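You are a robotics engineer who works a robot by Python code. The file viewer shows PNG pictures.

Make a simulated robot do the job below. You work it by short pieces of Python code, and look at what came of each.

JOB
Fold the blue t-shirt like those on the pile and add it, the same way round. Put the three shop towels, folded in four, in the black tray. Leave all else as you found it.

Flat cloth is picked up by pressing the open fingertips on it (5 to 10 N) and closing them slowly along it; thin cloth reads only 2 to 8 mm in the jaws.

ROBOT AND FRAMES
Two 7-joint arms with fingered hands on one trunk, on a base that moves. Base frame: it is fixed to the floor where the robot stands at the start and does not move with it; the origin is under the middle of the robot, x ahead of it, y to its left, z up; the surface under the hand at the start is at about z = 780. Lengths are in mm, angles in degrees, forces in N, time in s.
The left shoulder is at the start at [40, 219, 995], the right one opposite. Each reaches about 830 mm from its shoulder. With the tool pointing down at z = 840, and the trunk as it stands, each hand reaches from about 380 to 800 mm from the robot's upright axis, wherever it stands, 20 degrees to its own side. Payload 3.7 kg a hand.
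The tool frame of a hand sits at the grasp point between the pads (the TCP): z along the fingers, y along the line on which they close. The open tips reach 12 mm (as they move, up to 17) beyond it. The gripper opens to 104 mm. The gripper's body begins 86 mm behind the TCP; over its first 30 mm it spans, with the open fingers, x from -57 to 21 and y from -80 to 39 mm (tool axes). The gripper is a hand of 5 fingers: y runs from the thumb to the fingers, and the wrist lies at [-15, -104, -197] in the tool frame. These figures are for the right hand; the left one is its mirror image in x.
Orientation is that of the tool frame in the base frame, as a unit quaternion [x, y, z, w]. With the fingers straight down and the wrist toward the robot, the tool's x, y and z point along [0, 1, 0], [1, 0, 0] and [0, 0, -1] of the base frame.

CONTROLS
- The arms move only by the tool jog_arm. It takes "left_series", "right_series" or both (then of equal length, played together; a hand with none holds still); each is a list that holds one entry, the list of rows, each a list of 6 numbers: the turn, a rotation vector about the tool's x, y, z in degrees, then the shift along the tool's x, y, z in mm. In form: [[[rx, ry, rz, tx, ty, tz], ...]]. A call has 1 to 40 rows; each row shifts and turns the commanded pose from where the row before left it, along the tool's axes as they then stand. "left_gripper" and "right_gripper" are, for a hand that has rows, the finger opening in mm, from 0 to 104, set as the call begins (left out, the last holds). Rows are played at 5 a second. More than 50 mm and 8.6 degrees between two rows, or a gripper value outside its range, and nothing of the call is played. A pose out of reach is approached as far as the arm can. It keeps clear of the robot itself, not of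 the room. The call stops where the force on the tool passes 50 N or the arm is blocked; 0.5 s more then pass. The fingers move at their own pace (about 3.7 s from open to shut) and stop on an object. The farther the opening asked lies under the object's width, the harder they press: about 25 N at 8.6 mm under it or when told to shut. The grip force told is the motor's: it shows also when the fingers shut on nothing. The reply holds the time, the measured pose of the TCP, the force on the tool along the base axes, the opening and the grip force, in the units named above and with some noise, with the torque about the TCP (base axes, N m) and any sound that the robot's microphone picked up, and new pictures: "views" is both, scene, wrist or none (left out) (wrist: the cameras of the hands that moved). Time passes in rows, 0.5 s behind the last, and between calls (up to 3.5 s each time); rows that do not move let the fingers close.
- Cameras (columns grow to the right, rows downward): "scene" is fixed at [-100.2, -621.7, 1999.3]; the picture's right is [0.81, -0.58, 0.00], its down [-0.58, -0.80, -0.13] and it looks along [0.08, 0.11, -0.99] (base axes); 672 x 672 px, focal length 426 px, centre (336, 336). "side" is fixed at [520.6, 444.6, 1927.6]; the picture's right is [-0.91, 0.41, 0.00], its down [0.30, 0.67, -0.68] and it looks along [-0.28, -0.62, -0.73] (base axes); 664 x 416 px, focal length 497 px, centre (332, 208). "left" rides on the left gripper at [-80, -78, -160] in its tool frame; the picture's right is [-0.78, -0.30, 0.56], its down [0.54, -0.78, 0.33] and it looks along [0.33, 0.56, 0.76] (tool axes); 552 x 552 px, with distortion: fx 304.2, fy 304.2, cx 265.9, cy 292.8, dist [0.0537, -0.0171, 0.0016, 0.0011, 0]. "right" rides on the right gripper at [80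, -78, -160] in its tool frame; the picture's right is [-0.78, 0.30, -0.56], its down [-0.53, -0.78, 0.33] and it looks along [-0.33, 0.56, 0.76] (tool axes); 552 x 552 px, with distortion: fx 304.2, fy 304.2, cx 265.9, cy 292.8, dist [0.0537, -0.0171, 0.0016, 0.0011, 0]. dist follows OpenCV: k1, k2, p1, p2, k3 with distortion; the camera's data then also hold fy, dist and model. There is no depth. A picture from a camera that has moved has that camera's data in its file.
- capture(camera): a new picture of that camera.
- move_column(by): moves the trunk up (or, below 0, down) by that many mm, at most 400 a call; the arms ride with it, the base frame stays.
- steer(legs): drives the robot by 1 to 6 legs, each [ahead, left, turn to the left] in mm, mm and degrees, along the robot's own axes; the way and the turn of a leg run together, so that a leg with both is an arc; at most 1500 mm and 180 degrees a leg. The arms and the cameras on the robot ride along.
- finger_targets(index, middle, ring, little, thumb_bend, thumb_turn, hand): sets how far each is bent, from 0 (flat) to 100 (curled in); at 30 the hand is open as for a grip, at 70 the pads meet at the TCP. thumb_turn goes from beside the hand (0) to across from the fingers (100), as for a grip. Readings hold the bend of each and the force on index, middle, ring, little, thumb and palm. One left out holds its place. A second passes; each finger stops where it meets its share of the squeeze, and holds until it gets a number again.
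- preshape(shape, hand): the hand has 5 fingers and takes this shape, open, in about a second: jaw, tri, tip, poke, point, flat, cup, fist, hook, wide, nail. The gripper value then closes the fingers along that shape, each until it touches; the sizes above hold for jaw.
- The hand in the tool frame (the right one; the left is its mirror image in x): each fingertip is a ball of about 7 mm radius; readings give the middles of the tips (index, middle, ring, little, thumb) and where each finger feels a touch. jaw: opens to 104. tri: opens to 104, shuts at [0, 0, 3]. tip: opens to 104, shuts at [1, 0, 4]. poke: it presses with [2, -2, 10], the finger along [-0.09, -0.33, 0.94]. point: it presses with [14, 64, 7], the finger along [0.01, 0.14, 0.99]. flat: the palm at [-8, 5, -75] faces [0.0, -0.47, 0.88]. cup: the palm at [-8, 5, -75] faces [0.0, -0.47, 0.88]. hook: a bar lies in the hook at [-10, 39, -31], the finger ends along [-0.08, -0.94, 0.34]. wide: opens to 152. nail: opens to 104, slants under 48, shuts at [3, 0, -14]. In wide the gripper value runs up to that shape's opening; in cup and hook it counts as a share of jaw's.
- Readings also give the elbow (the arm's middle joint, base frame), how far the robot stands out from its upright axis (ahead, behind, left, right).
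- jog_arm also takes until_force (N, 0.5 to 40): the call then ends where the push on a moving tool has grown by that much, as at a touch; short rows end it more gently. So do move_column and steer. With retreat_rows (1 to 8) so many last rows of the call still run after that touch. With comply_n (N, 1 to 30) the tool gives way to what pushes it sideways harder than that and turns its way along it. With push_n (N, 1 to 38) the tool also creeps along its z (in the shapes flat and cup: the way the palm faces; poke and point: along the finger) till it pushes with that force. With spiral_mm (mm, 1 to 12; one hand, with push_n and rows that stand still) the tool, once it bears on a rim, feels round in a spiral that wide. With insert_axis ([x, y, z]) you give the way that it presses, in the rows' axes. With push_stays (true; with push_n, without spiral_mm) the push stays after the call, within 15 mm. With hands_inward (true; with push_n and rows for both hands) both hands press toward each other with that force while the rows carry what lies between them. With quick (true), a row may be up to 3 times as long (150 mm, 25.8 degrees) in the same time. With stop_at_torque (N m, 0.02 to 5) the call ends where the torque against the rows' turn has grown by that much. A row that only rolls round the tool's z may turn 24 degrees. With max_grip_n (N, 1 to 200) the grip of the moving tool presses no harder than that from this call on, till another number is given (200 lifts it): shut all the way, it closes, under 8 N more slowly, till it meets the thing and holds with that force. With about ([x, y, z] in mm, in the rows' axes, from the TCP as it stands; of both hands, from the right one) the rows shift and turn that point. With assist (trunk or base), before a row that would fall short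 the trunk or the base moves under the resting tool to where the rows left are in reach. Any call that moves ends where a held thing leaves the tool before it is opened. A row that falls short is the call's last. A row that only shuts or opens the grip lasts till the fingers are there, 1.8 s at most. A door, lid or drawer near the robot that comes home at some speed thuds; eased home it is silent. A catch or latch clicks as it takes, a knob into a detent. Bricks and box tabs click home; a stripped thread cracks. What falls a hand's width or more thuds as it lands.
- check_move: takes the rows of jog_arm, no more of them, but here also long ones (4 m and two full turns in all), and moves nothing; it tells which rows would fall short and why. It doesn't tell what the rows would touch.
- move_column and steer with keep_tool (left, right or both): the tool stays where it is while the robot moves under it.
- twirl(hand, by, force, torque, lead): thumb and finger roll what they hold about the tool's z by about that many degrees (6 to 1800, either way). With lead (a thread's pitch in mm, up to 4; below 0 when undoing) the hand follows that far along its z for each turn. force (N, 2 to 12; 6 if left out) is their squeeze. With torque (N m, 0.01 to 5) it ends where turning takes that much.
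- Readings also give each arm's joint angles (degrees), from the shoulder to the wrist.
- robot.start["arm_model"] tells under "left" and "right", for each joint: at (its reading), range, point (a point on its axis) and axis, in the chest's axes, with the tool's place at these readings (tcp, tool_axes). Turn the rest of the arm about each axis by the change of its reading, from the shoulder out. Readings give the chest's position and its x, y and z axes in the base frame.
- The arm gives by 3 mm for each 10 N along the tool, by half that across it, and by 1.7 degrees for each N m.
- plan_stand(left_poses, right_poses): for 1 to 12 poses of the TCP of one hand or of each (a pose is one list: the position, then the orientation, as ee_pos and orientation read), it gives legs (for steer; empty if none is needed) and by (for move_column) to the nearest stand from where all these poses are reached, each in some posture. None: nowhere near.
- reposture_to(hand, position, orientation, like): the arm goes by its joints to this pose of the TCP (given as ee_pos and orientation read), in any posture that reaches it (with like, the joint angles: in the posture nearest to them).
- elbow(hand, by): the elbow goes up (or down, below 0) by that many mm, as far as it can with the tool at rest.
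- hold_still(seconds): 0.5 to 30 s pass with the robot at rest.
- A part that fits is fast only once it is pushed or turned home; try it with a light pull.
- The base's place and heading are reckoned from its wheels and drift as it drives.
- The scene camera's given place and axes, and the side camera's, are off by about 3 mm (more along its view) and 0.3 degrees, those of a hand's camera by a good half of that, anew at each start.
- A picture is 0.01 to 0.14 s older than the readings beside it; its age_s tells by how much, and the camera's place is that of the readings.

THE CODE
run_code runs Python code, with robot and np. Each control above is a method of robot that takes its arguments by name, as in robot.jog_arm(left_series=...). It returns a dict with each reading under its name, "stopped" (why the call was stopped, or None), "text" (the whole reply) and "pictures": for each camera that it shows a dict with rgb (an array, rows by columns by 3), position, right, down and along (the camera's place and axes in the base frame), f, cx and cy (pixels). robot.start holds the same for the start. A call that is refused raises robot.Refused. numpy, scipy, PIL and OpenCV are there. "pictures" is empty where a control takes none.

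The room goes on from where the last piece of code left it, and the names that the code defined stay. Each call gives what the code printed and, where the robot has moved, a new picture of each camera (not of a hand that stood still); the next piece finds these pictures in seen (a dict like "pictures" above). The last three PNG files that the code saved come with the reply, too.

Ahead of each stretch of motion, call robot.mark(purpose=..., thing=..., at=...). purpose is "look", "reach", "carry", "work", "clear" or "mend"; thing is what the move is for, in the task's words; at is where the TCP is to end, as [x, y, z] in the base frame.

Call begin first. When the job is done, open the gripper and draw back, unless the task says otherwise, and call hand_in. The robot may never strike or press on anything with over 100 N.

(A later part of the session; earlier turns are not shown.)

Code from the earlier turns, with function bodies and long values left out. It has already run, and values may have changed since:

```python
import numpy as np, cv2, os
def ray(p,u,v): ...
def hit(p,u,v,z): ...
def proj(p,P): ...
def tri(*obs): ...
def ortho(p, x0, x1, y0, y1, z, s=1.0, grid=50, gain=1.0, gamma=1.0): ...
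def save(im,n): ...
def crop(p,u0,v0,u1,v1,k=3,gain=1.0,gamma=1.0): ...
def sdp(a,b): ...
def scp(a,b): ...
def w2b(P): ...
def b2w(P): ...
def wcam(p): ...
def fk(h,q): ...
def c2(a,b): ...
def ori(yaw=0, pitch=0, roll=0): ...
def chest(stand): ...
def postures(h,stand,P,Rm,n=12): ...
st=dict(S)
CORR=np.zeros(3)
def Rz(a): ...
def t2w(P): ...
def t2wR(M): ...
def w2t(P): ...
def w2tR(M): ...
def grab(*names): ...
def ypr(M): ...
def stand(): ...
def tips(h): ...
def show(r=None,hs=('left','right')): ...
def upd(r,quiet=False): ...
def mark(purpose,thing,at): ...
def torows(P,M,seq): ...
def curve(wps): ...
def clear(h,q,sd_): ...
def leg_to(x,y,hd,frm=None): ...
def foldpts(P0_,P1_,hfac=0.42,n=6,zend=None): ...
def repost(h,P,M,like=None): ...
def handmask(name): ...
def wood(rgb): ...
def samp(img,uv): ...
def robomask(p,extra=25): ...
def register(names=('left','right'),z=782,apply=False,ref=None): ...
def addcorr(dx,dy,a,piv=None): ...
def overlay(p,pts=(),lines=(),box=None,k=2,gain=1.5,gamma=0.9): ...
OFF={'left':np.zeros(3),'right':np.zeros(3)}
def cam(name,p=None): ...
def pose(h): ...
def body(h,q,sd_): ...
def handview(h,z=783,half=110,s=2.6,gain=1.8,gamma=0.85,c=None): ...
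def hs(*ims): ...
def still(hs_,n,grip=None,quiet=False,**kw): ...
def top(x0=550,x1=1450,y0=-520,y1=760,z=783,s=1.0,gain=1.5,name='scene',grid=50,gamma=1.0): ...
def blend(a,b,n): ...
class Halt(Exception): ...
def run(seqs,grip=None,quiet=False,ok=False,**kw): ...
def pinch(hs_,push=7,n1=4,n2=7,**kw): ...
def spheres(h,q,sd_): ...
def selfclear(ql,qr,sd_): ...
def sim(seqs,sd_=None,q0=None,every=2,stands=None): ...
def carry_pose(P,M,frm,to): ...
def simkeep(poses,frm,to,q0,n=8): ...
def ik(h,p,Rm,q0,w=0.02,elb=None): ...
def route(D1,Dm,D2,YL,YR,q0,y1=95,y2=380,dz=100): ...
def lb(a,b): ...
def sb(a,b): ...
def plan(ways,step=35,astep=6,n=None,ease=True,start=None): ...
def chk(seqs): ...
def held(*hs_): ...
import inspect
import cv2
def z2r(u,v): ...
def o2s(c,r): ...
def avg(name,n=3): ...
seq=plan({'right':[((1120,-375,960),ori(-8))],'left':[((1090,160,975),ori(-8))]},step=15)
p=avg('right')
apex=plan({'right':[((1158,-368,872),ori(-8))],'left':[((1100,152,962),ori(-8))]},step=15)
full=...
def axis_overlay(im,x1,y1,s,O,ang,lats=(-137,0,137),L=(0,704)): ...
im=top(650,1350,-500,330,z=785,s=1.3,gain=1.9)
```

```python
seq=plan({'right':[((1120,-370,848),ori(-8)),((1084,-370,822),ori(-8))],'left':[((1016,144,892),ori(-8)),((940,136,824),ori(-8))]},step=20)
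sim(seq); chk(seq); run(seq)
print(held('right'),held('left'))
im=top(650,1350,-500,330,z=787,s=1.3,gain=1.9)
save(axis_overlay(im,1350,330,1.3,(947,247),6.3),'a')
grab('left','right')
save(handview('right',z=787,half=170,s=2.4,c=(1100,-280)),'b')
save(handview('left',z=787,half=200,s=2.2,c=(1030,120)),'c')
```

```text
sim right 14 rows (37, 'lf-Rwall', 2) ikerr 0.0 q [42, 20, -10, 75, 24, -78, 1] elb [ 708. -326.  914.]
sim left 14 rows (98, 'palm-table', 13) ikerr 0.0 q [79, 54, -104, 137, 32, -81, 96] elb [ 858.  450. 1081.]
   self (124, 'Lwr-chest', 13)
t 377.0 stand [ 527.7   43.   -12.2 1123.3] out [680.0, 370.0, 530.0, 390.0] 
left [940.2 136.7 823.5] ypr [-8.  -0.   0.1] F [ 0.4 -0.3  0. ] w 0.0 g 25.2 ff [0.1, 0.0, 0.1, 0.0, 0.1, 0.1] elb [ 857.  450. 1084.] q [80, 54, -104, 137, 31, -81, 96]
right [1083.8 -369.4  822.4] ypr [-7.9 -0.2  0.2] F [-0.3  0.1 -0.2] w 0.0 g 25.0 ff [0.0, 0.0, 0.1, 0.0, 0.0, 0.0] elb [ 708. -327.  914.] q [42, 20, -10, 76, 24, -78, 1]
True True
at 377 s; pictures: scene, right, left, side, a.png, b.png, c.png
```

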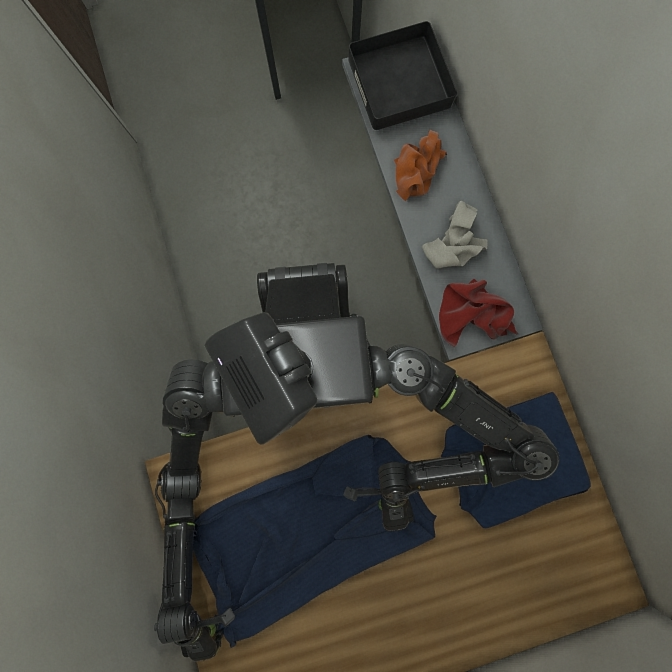

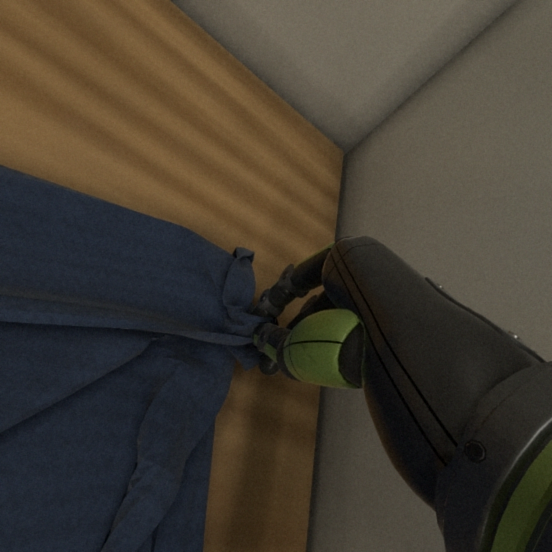

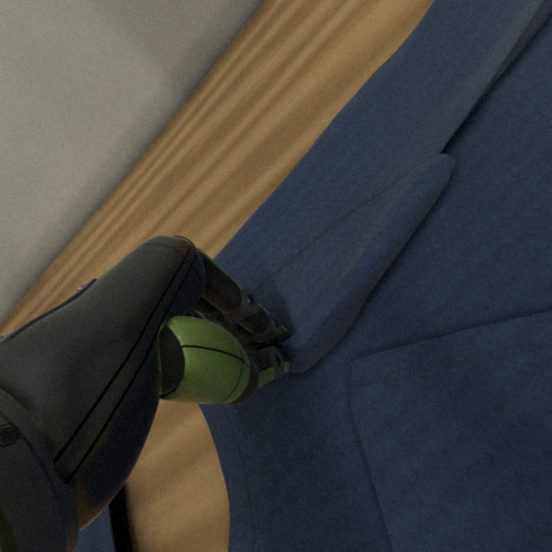

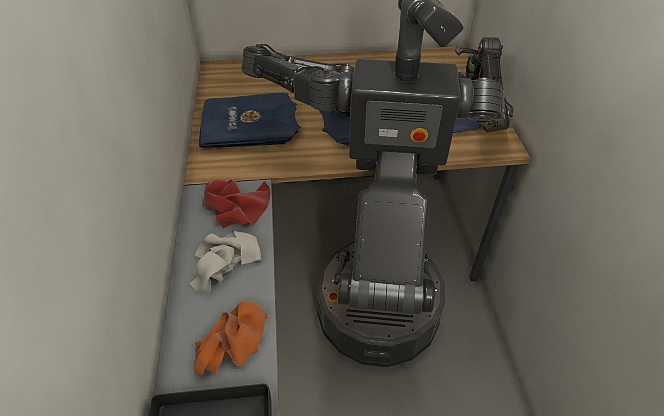

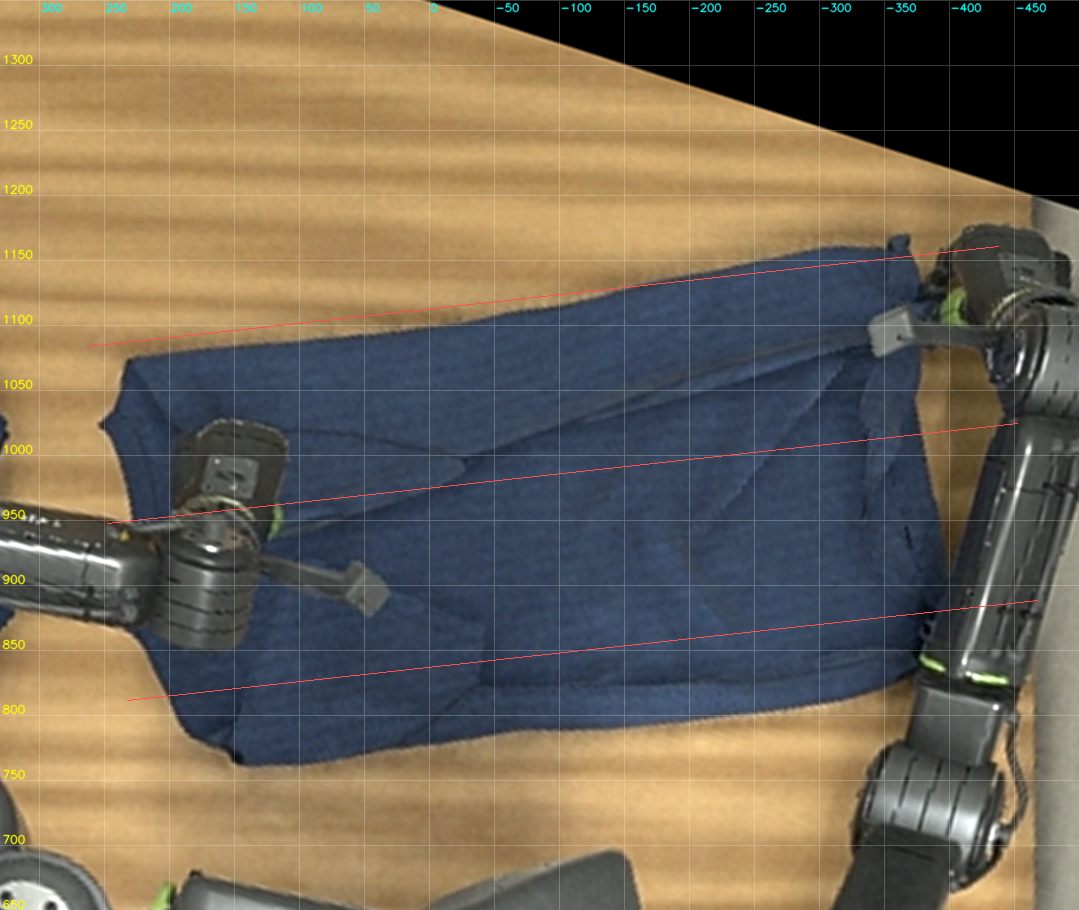

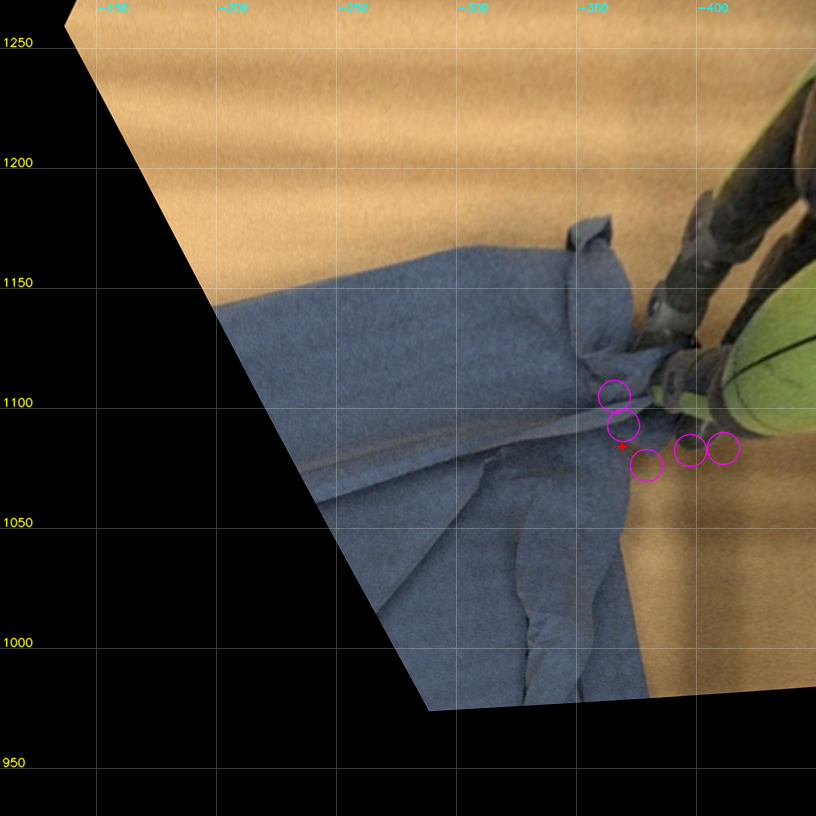

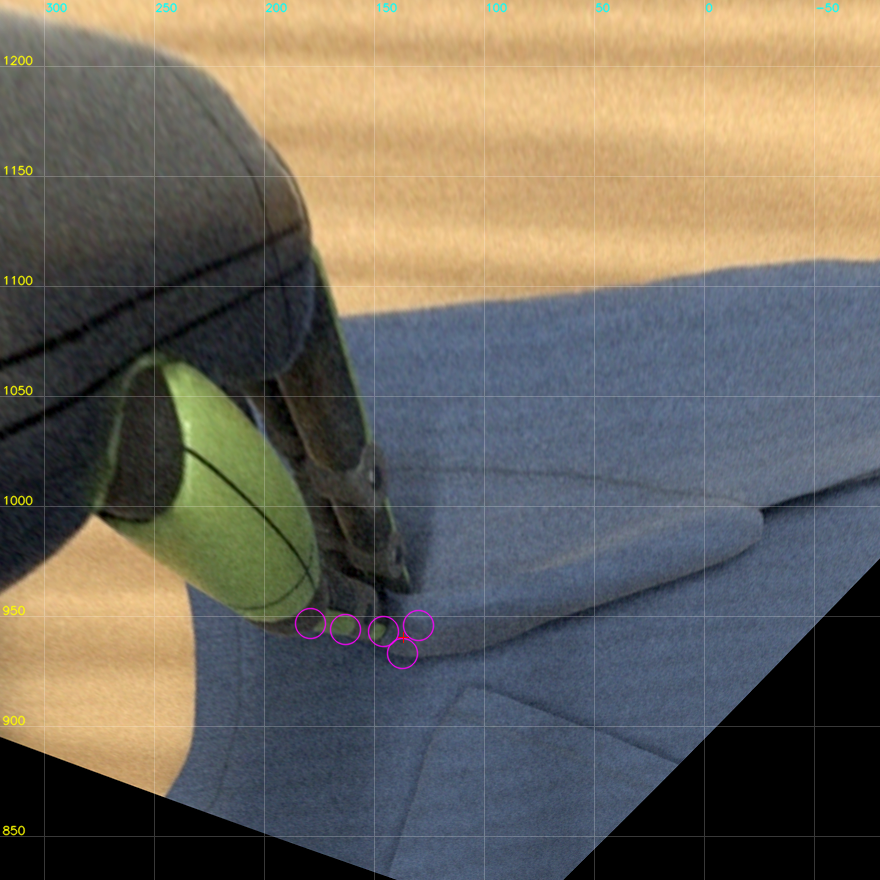

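```python
seq=plan({'right':[((1060,-370,814),ori(-8))],'left':[((960,140,814),ori(-8))]},step=8)
sim(seq); chk(seq); run(seq)
im=top(650,1350,-500,330,z=787,s=1.3,gain=1.9)
save(axis_overlay(im,1350,330,1.3,(947,247),6.3),'a')
```

```text
sim right 5 rows (37, 'lf-Rwall', 0) ikerr 0.0 q [37, 22, -9, 82, 24, -79, 2] elb [ 686. -330.  900.]
sim left 5 rows (88, 'palm-table', 4) ikerr 0.0 q [80, 55, -105, 132, 32, -77, 94] elb [ 856.  451. 1082.]
   self (126, 'Lwr-chest', 0)
t 378.5 stand [ 527.7   43.   -12.2 1123.3] out [650.0, 370.0, 540.0, 400.0] 
left [959.8 140.8 814.2] ypr [-8.  -0.   0.1] F [-0.3 -0.2  0.7] w 0.0 g 24.8 ff [0.0, 0.0, 0.1, 0.0, 0.1, 0.0] elb [ 854.  452. 1082.] q [79, 55, -104, 133, 31, -77, 93]
right [1059.6 -370.6  813.3] ypr [-8.   0.2 -0.4] F [-0.2  0.5 -0.2] w 0.0 g 25.3 ff [0.0, 0.0, 0.0, 0.0, 0.1, 0.0] elb [ 684. -332.  898.] q [36, 22, -9, 83, 24, -79, 2]
at 379 s; pictures: scene, right, left, side, a.png
```

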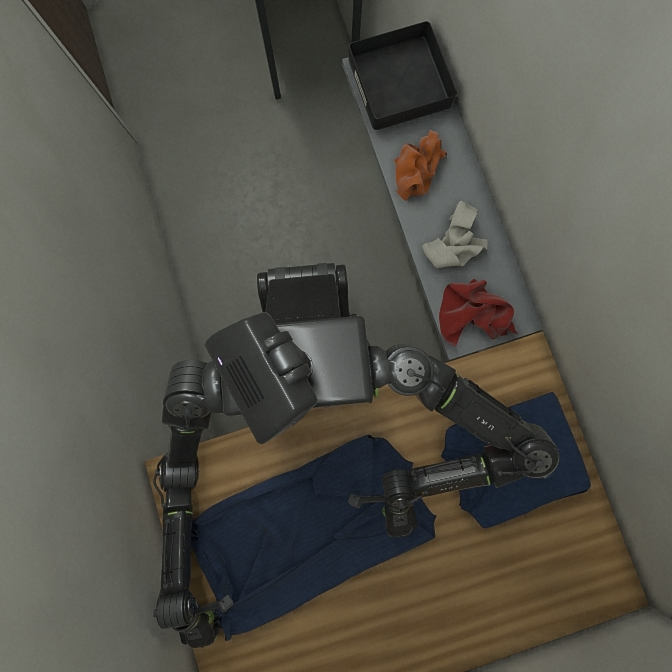

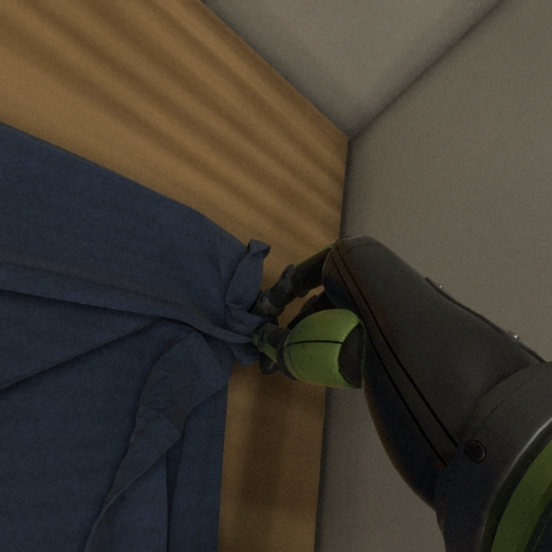

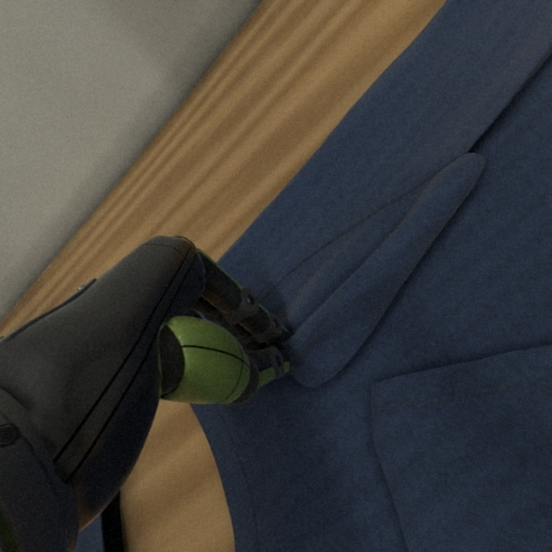

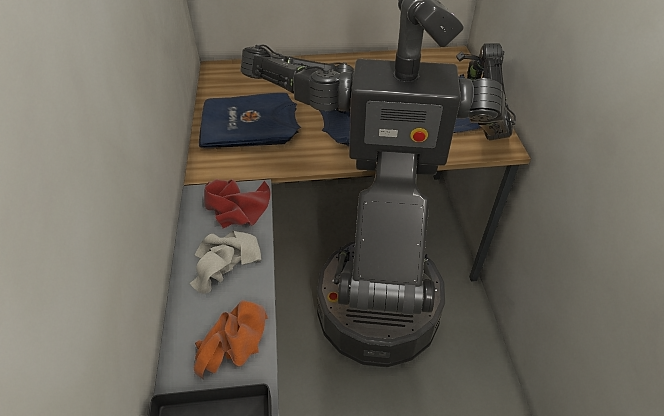

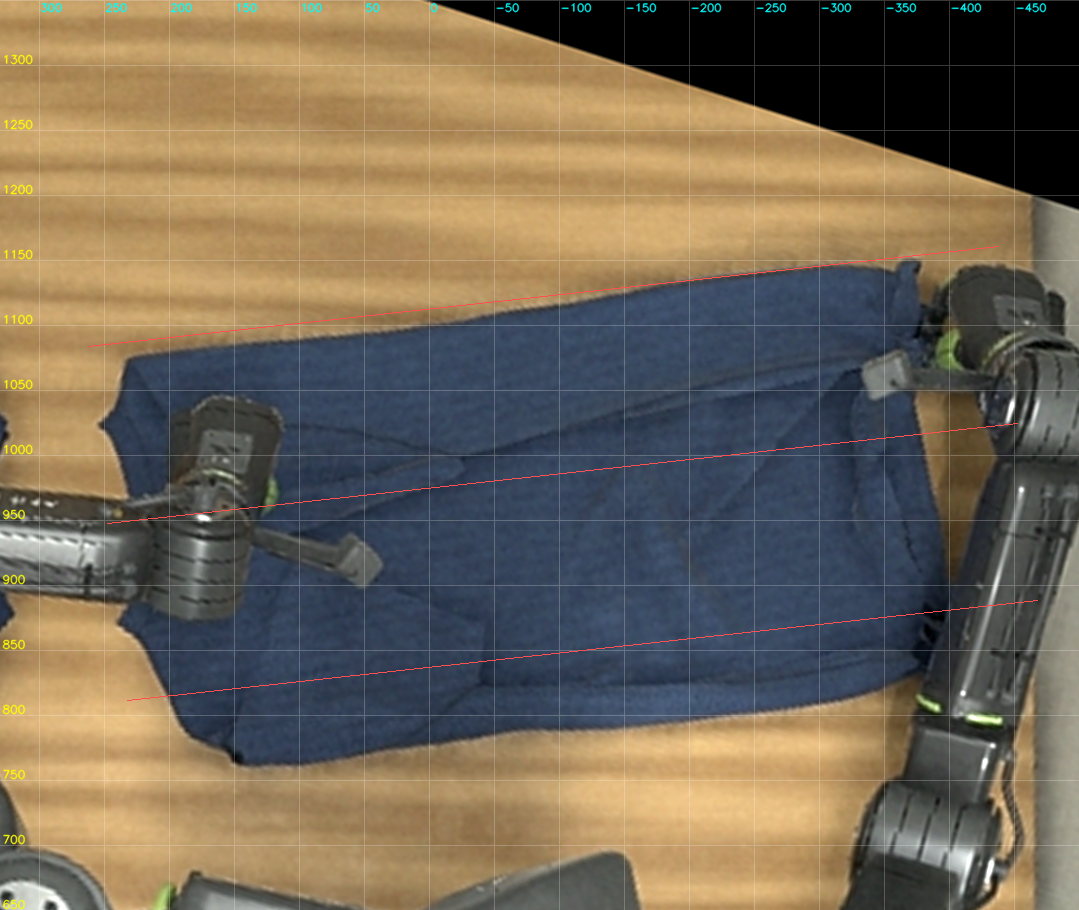

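```python
run(plan({'left':[((946,138,816),ori(-8))]},n=2),quiet=True)
mark('clear','blue t-shirt',(1040,-362,885))
still(['left','right'],4,grip={'left':24,'right':30},quiet=True)
seq=plan({'right':[((1060,-370,850),ori(-8)),((1035,-385,882),ori(-8))],'left':[((946,138,850),ori(-8)),((1010,100,885),ori(-8))]},step=25)
sim(seq); chk(seq); run(seq,quiet=True)
mark('reach','blue t-shirt',(905,125,885))
upd(robot.steer(legs=[leg_to(412,68,-12)]))
grab('left','right','scene')
register()
im=top(650,1350,-500,330,z=787,s=1.3,gain=1.9)
save(axis_overlay(im,1350,330,1.3,(947,247),6.3),'a')
pr=avg('right'); pl=avg('left')
save(crop(pr,0,170,400,552,k=2.6,gain=2.4,gamma=1.0),'b')
save(handview('left',z=790,half=150,s=2.8,c=(920,90)),'c')
```

```text
sim right 7 rows (22, 'lf-Rwall', 6) ikerr 0.0 q [40, 25, -6, 90, 28, -90, 2] elb [ 688. -351.  917.]
sim left 7 rows (100, 'palm-table', 0) ikerr 0.0 q [89, 47, -98, 123, 48, -79, 87] elb [ 884.  417. 1118.]
   self (130, 'Lwr-chest', 0)
t 385.7 stand [ 406.4   65.5  -12.  1123.1] out [640.0, 370.0, 510.0, 420.0] 
left [891.9 127.  885.2] ypr [-7.9 -0.1  0.2] F [-0.  -0.2  0.3] w 25.2 g 0.1 ff [0.0, 0.0, 0.1, 0.1, 0.0, 0.0] elb [ 764.  444. 1120.] q [90, 47, -98, 124, 48, -79, 87]
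right [ 918.4 -358.8  882. ] ypr [-7.8  0.  -0.1] F [0.3 0.4 0.1] w 28.5 g 0.0 ff [0.1, 0.1, 0.0, 0.1, 0.1, 0.1] elb [ 570. -327.  916.] q [40, 26, -6, 90, 28, -90, 2]
left dx,dy,deg [-6.69 22.49 -1.02] cost 0.0224 -> 0.0057 shift at hand [-5.7 13.8  0. ]
right dx,dy,deg [-5.3  20.69 -0.53] cost 0.0328 -> 0.0105 shift at hand [-9.2 16.   0. ]
both dx,dy,deg [-6.56 16.71 -0.48] cost 0.0552 -> 0.0174 shift at hand [-8.1 12.5  0. ]
at 386 s; pictures: scene, right, left, side, a.png, b.png, c.png
```

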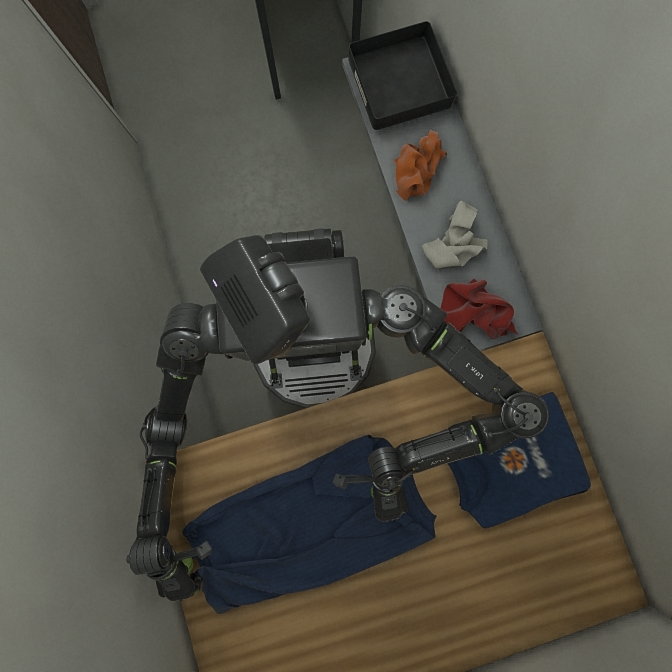

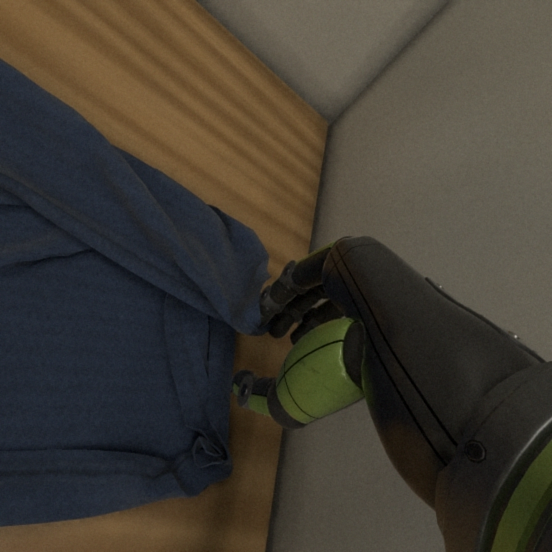

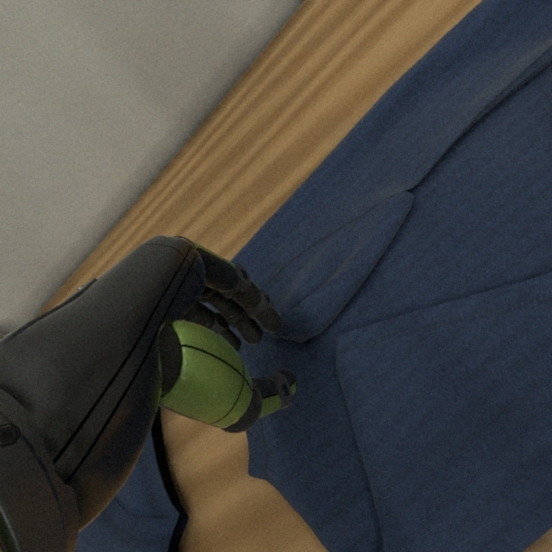

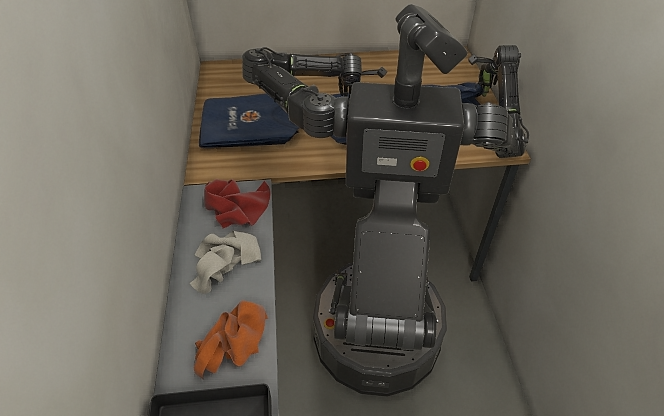

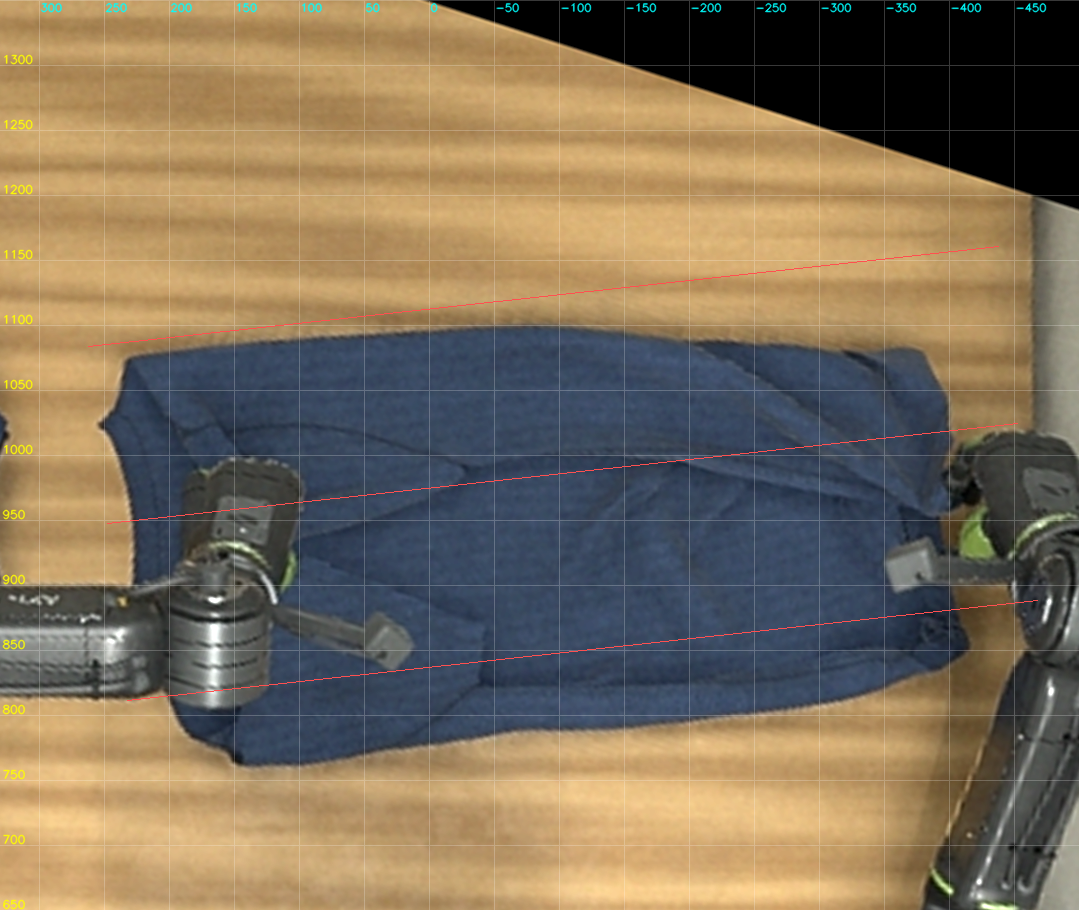

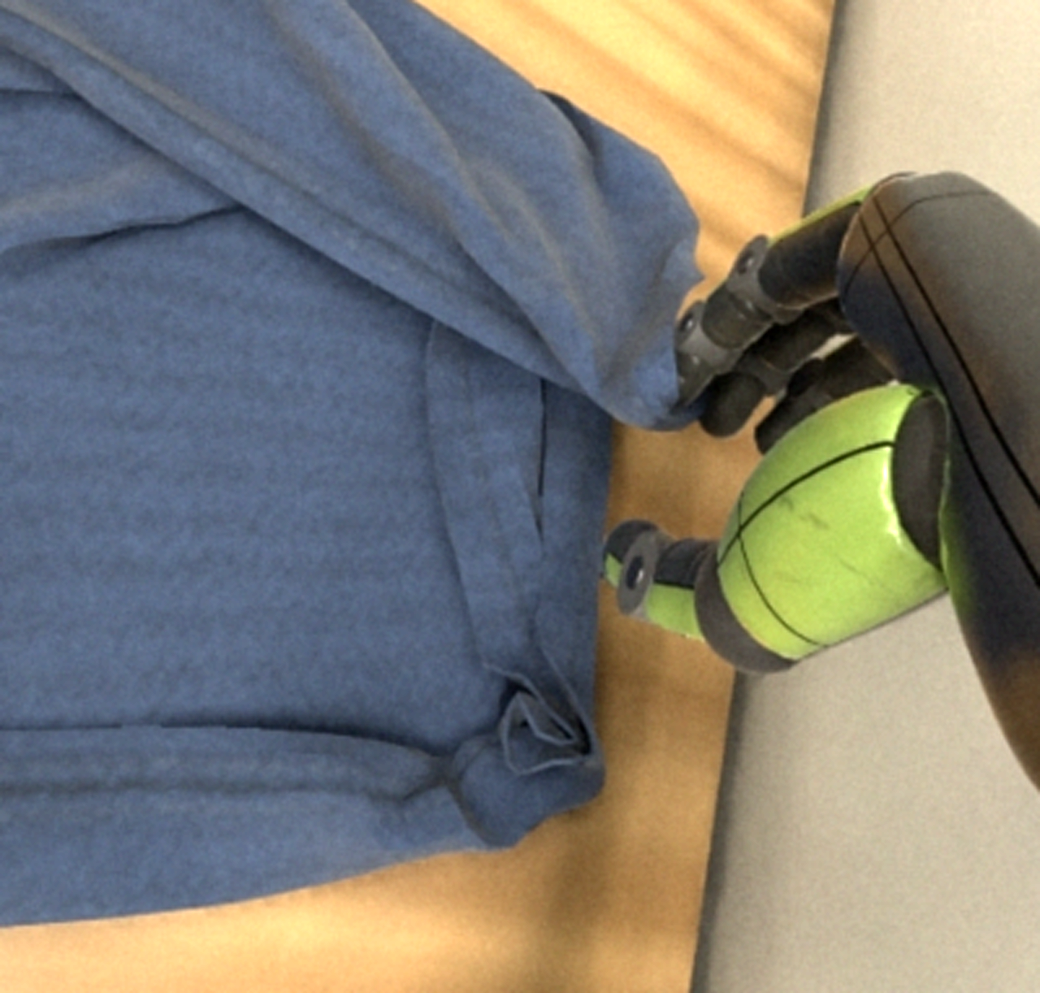

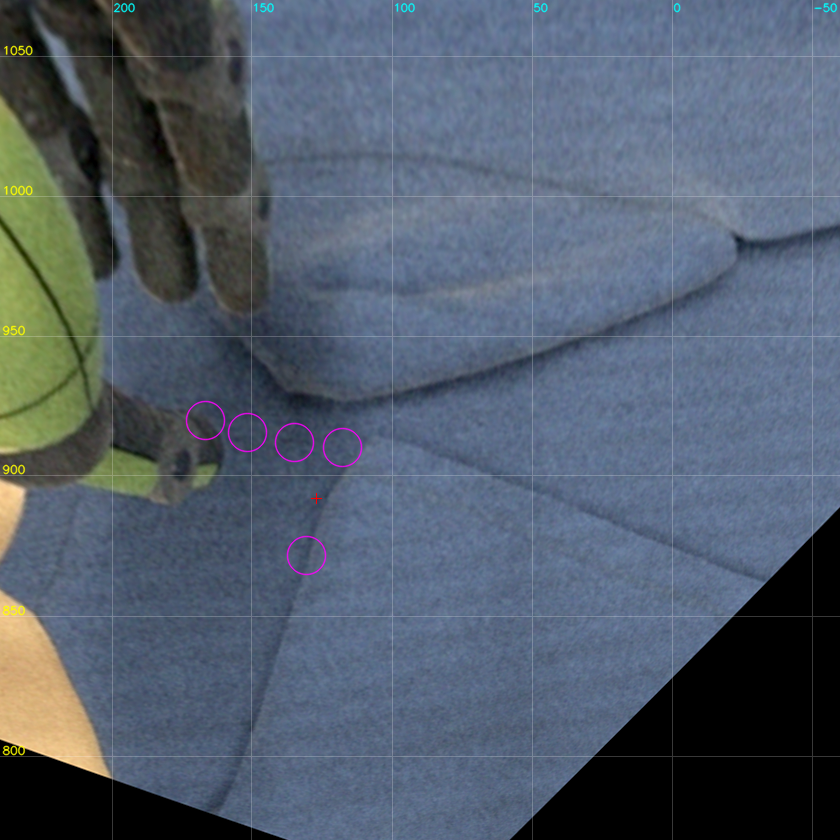

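```python
print(CORR,OFF); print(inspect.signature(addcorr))
mark('mend','blue t-shirt',(1150,-368,872))
still(['right'],6,grip={'right':0})
p=avg('right')
save(crop(p,100,220,400,480,k=3.4,gain=2.4,gamma=1.0),'a')
```

```text
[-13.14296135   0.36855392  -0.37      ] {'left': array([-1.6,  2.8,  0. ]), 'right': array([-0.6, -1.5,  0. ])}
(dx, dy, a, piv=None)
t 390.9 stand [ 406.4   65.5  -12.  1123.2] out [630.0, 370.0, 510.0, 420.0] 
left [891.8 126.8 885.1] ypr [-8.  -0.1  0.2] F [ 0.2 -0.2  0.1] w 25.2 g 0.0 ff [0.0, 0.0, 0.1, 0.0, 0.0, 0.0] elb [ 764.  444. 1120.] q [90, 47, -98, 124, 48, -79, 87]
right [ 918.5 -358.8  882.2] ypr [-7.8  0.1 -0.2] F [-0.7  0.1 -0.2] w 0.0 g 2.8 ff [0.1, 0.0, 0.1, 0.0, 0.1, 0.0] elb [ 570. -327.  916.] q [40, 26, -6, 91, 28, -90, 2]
at 392 s; pictures: scene, right, side, a.png
```

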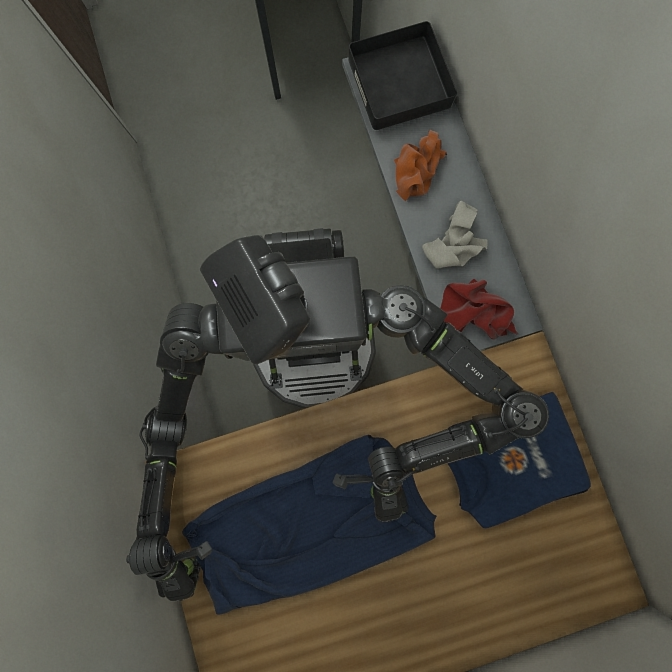

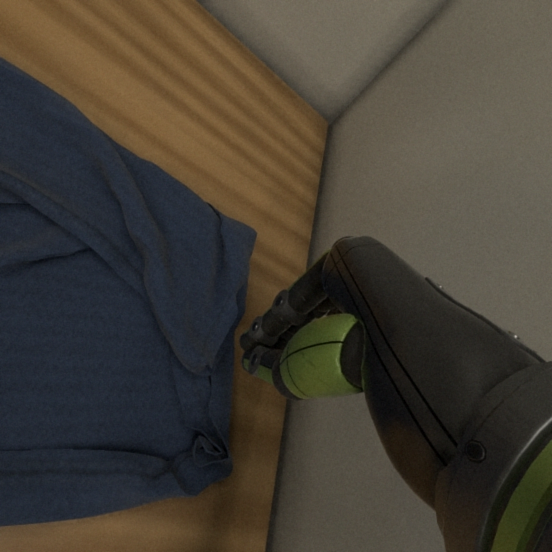

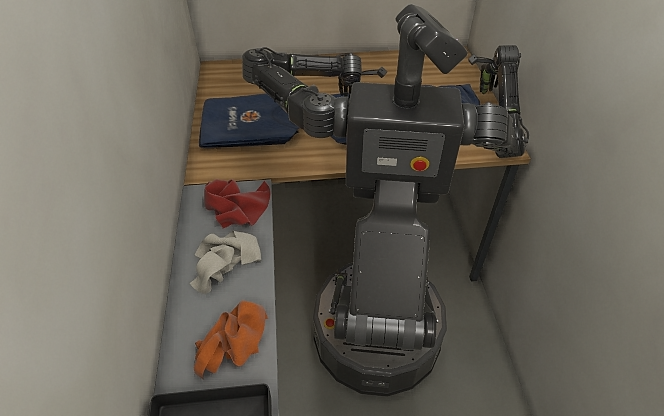

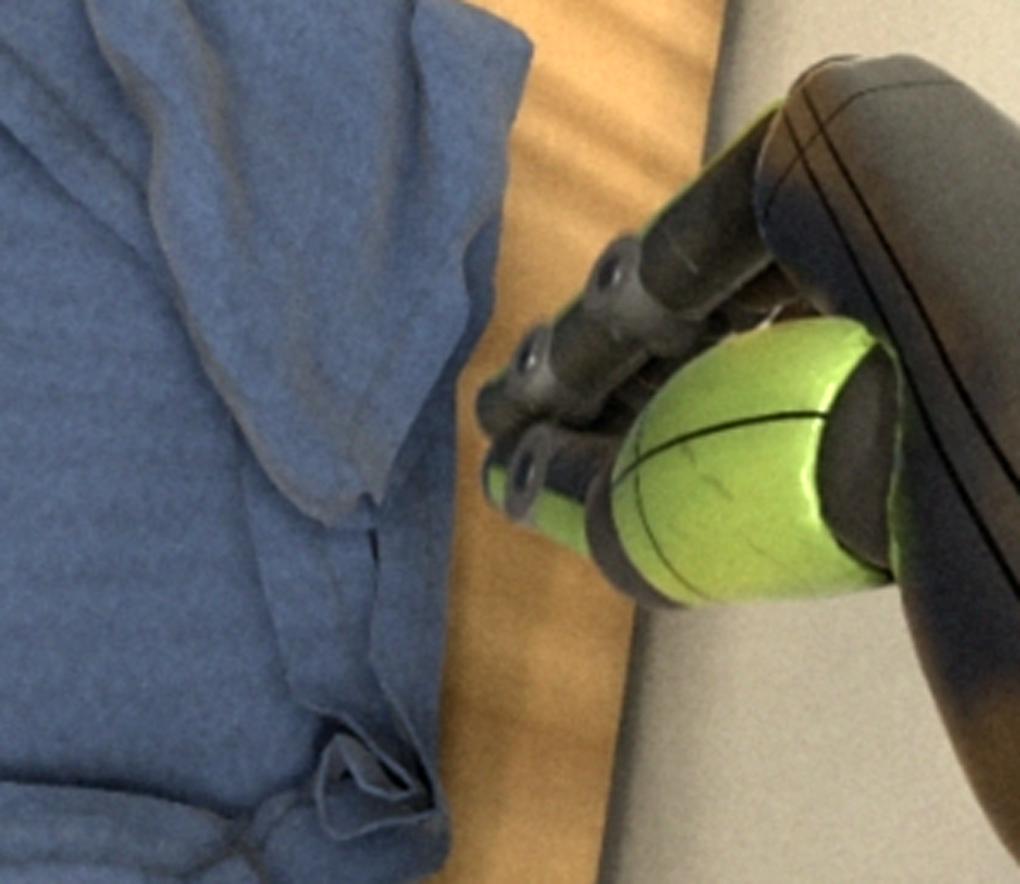

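```python
addcorr(-7.5,14.5,0)
grab('left','right','scene'); register()
ps=avg('scene')
im=ortho(ps,700,1250,-480,300,787,s=1.5,grid=50,gain=2.1)
save(axis_overlay(im,1250,300,1.5,(947,247),6.3),'a')
p=avg('right')
save(ortho(p,780,1160,-430,-150,792,s=2.7,grid=20,gain=2.4),'b')
```

```text
CORR [-20.64  14.87  -0.37]
left dx,dy,deg [  3.87 -23.89  -0.58] cost 0.0039 -> 0.0028 shift at hand [  4.5 -28.8   0. ]
right dx,dy,deg [ 3.13 -2.07 -0.28] cost 0.0074 -> 0.0061 shift at hand [ 1.1 -4.5  0. ]
both dx,dy,deg [ 2.53 -3.06 -0.26] cost 0.0114 -> 0.0094 shift at hand [ 1.7 -5.3  0. ]
at 398 s; pictures: a.png, b.png
```

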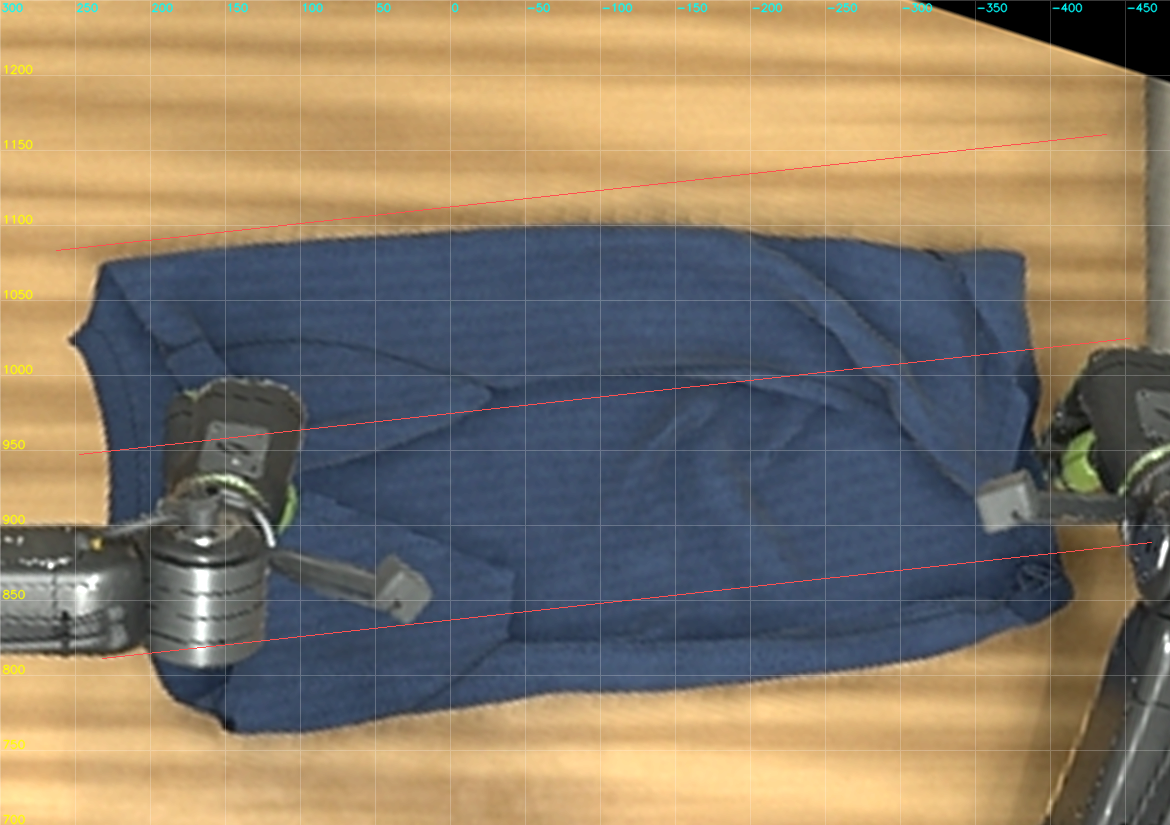

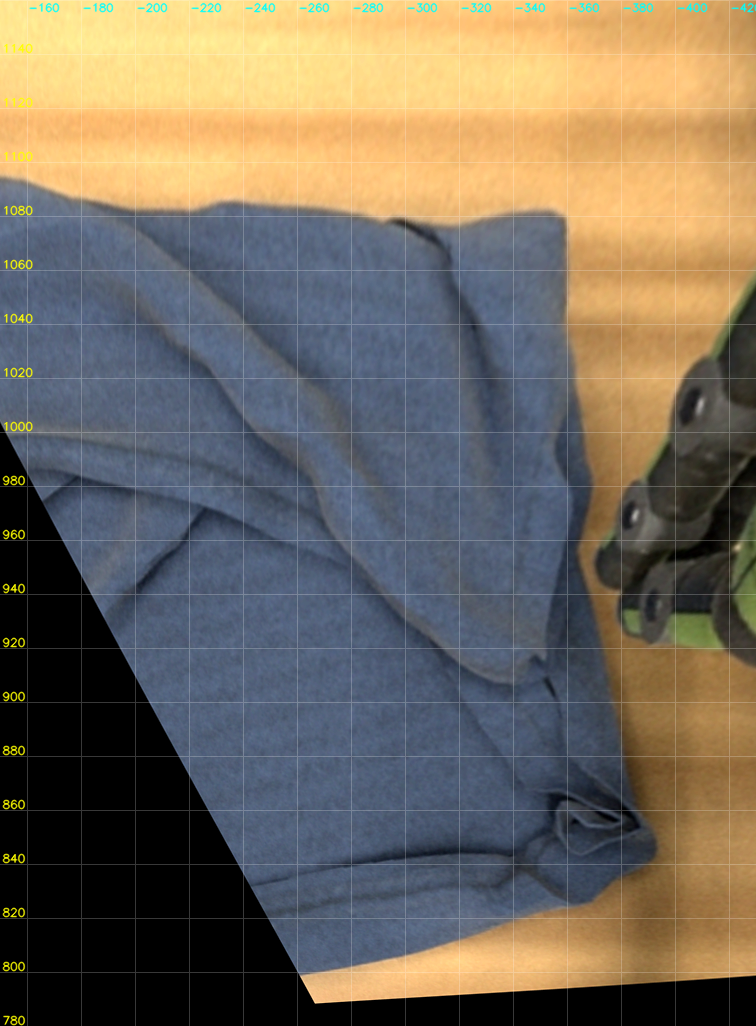

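```python
addcorr(6,-22,0)
show()
mark('reach','blue t-shirt',(896,74,802))
seq=plan({'right':[((872,-385,875),ori(-8)),((858,-388,842),ori(-8))],'left':[((895,80,850),ori(-18)),((896,74,818),ori(-20))]},step=22)
sim(seq)
```

```text
CORR [-14.64  -7.13  -0.37]
t 390.9 stand [ 404.9   58.   -12.  1123.2] out [630.0, 370.0, 510.0, 420.0] 
left [890.3 119.3 885.1] ypr [-8.  -0.1  0.2] F [ 0.2 -0.2  0.1] w 25.2 g 0.0 ff [0.0, 0.0, 0.1, 0.0, 0.0, 0.0] elb [ 763.  436. 1120.] q [90, 47, -98, 124, 48, -79, 87]
right [ 917.  -366.3  882.2] ypr [-7.8  0.1 -0.2] F [-0.7  0.1 -0.2] w 0.0 g 2.8 ff [0.1, 0.0, 0.1, 0.0, 0.1, 0.0] elb [ 569. -335.  916.] q [40, 26, -6, 91, 28, -90, 2]
sim right 6 rows (19, 'lf-Rwall', 4) ikerr 0.0 q [27, 29, 1, 99, 31, -88, 1] elb [ 506. -345.  887.]
sim left 6 rows (92, 'palm-table', 5) ikerr 0.0 q [82, 41, -102, 115, 40, -66, 80] elb [ 773.  404. 1085.]
   self (187, 'Relb-chest', 0)
at 398 s; pictures: none, as the robot has not moved
```

```python
for rl in (-12,12):
    seq=plan({'right':[((872,-385,875),ori(-8,0,rl*.7)),((858,-388,842),ori(-8,0,rl))]},step=22)
    print(rl, np.round(ori(-8,0,rl)[:,2],2)); sim(seq)
```

```text
-12 [-0.03 -0.21 -0.98]
sim right 6 rows (27, 'lf-Rwall', 4) ikerr 0.0 q [27, 31, -7, 103, 21, -88, 3] elb [ 506. -348.  890.]
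   self (187, 'Relb-chest', 0)
12 [ 0.03  0.21 -0.98]
sim right 6 rows (-16, 'wr-Rwall', 5) ikerr 0.0 q [27, 28, 8, 94, 41, -88, -2] elb [ 509. -340.  885.]
   self (184, 'Relb-chest', 5)
at 398 s; pictures: none, as the robot has not moved
```

```python
seq=plan({'right':[((872,-385,875),ori(-8,0,-8)),((858,-388,842),ori(-8,0,-12))],'left':[((895,80,850),ori(-18)),((896,74,818),ori(-20))]},step=22)
chk(seq); run(seq,grip={'left':32,'right':34})
pr=avg('right'); pl=avg('left')
save(crop(pr,100,250,400,520,k=3.4,gain=2.4,gamma=1.0),'a')
save(handview('left',z=792,half=90,s=4.5),'b')
save(handview('right',z=800,half=90,s=4.5),'c')
```

```text
t 401.9 stand [ 404.9   58.   -12.  1122.9] out [590.0, 370.0, 480.0, 450.0] 
left [896.8  74.1 817.7] ypr [-19.9   0.1   0. ] F [-0.1 -0.   0.6] w 32.6 g 0.1 ff [0.0, 0.1, 0.1, 0.0, 0.1, 0.0] elb [ 776.  406. 1085.] q [82, 41, -102, 116, 39, -67, 81]
right [ 857.2 -388.2  841.6] ypr [ -7.7  -0.3 -11.9] F [-0.2  0.2 -0.1] w 33.7 g 0.0 ff [0.0, 0.0, 0.1, 0.0, 0.0, 0.1] elb [ 504. -349.  889.] q [27, 31, -7, 104, 22, -89, 2]
at 402 s; pictures: scene, right, left, side, a.png, b.png, c.png
```

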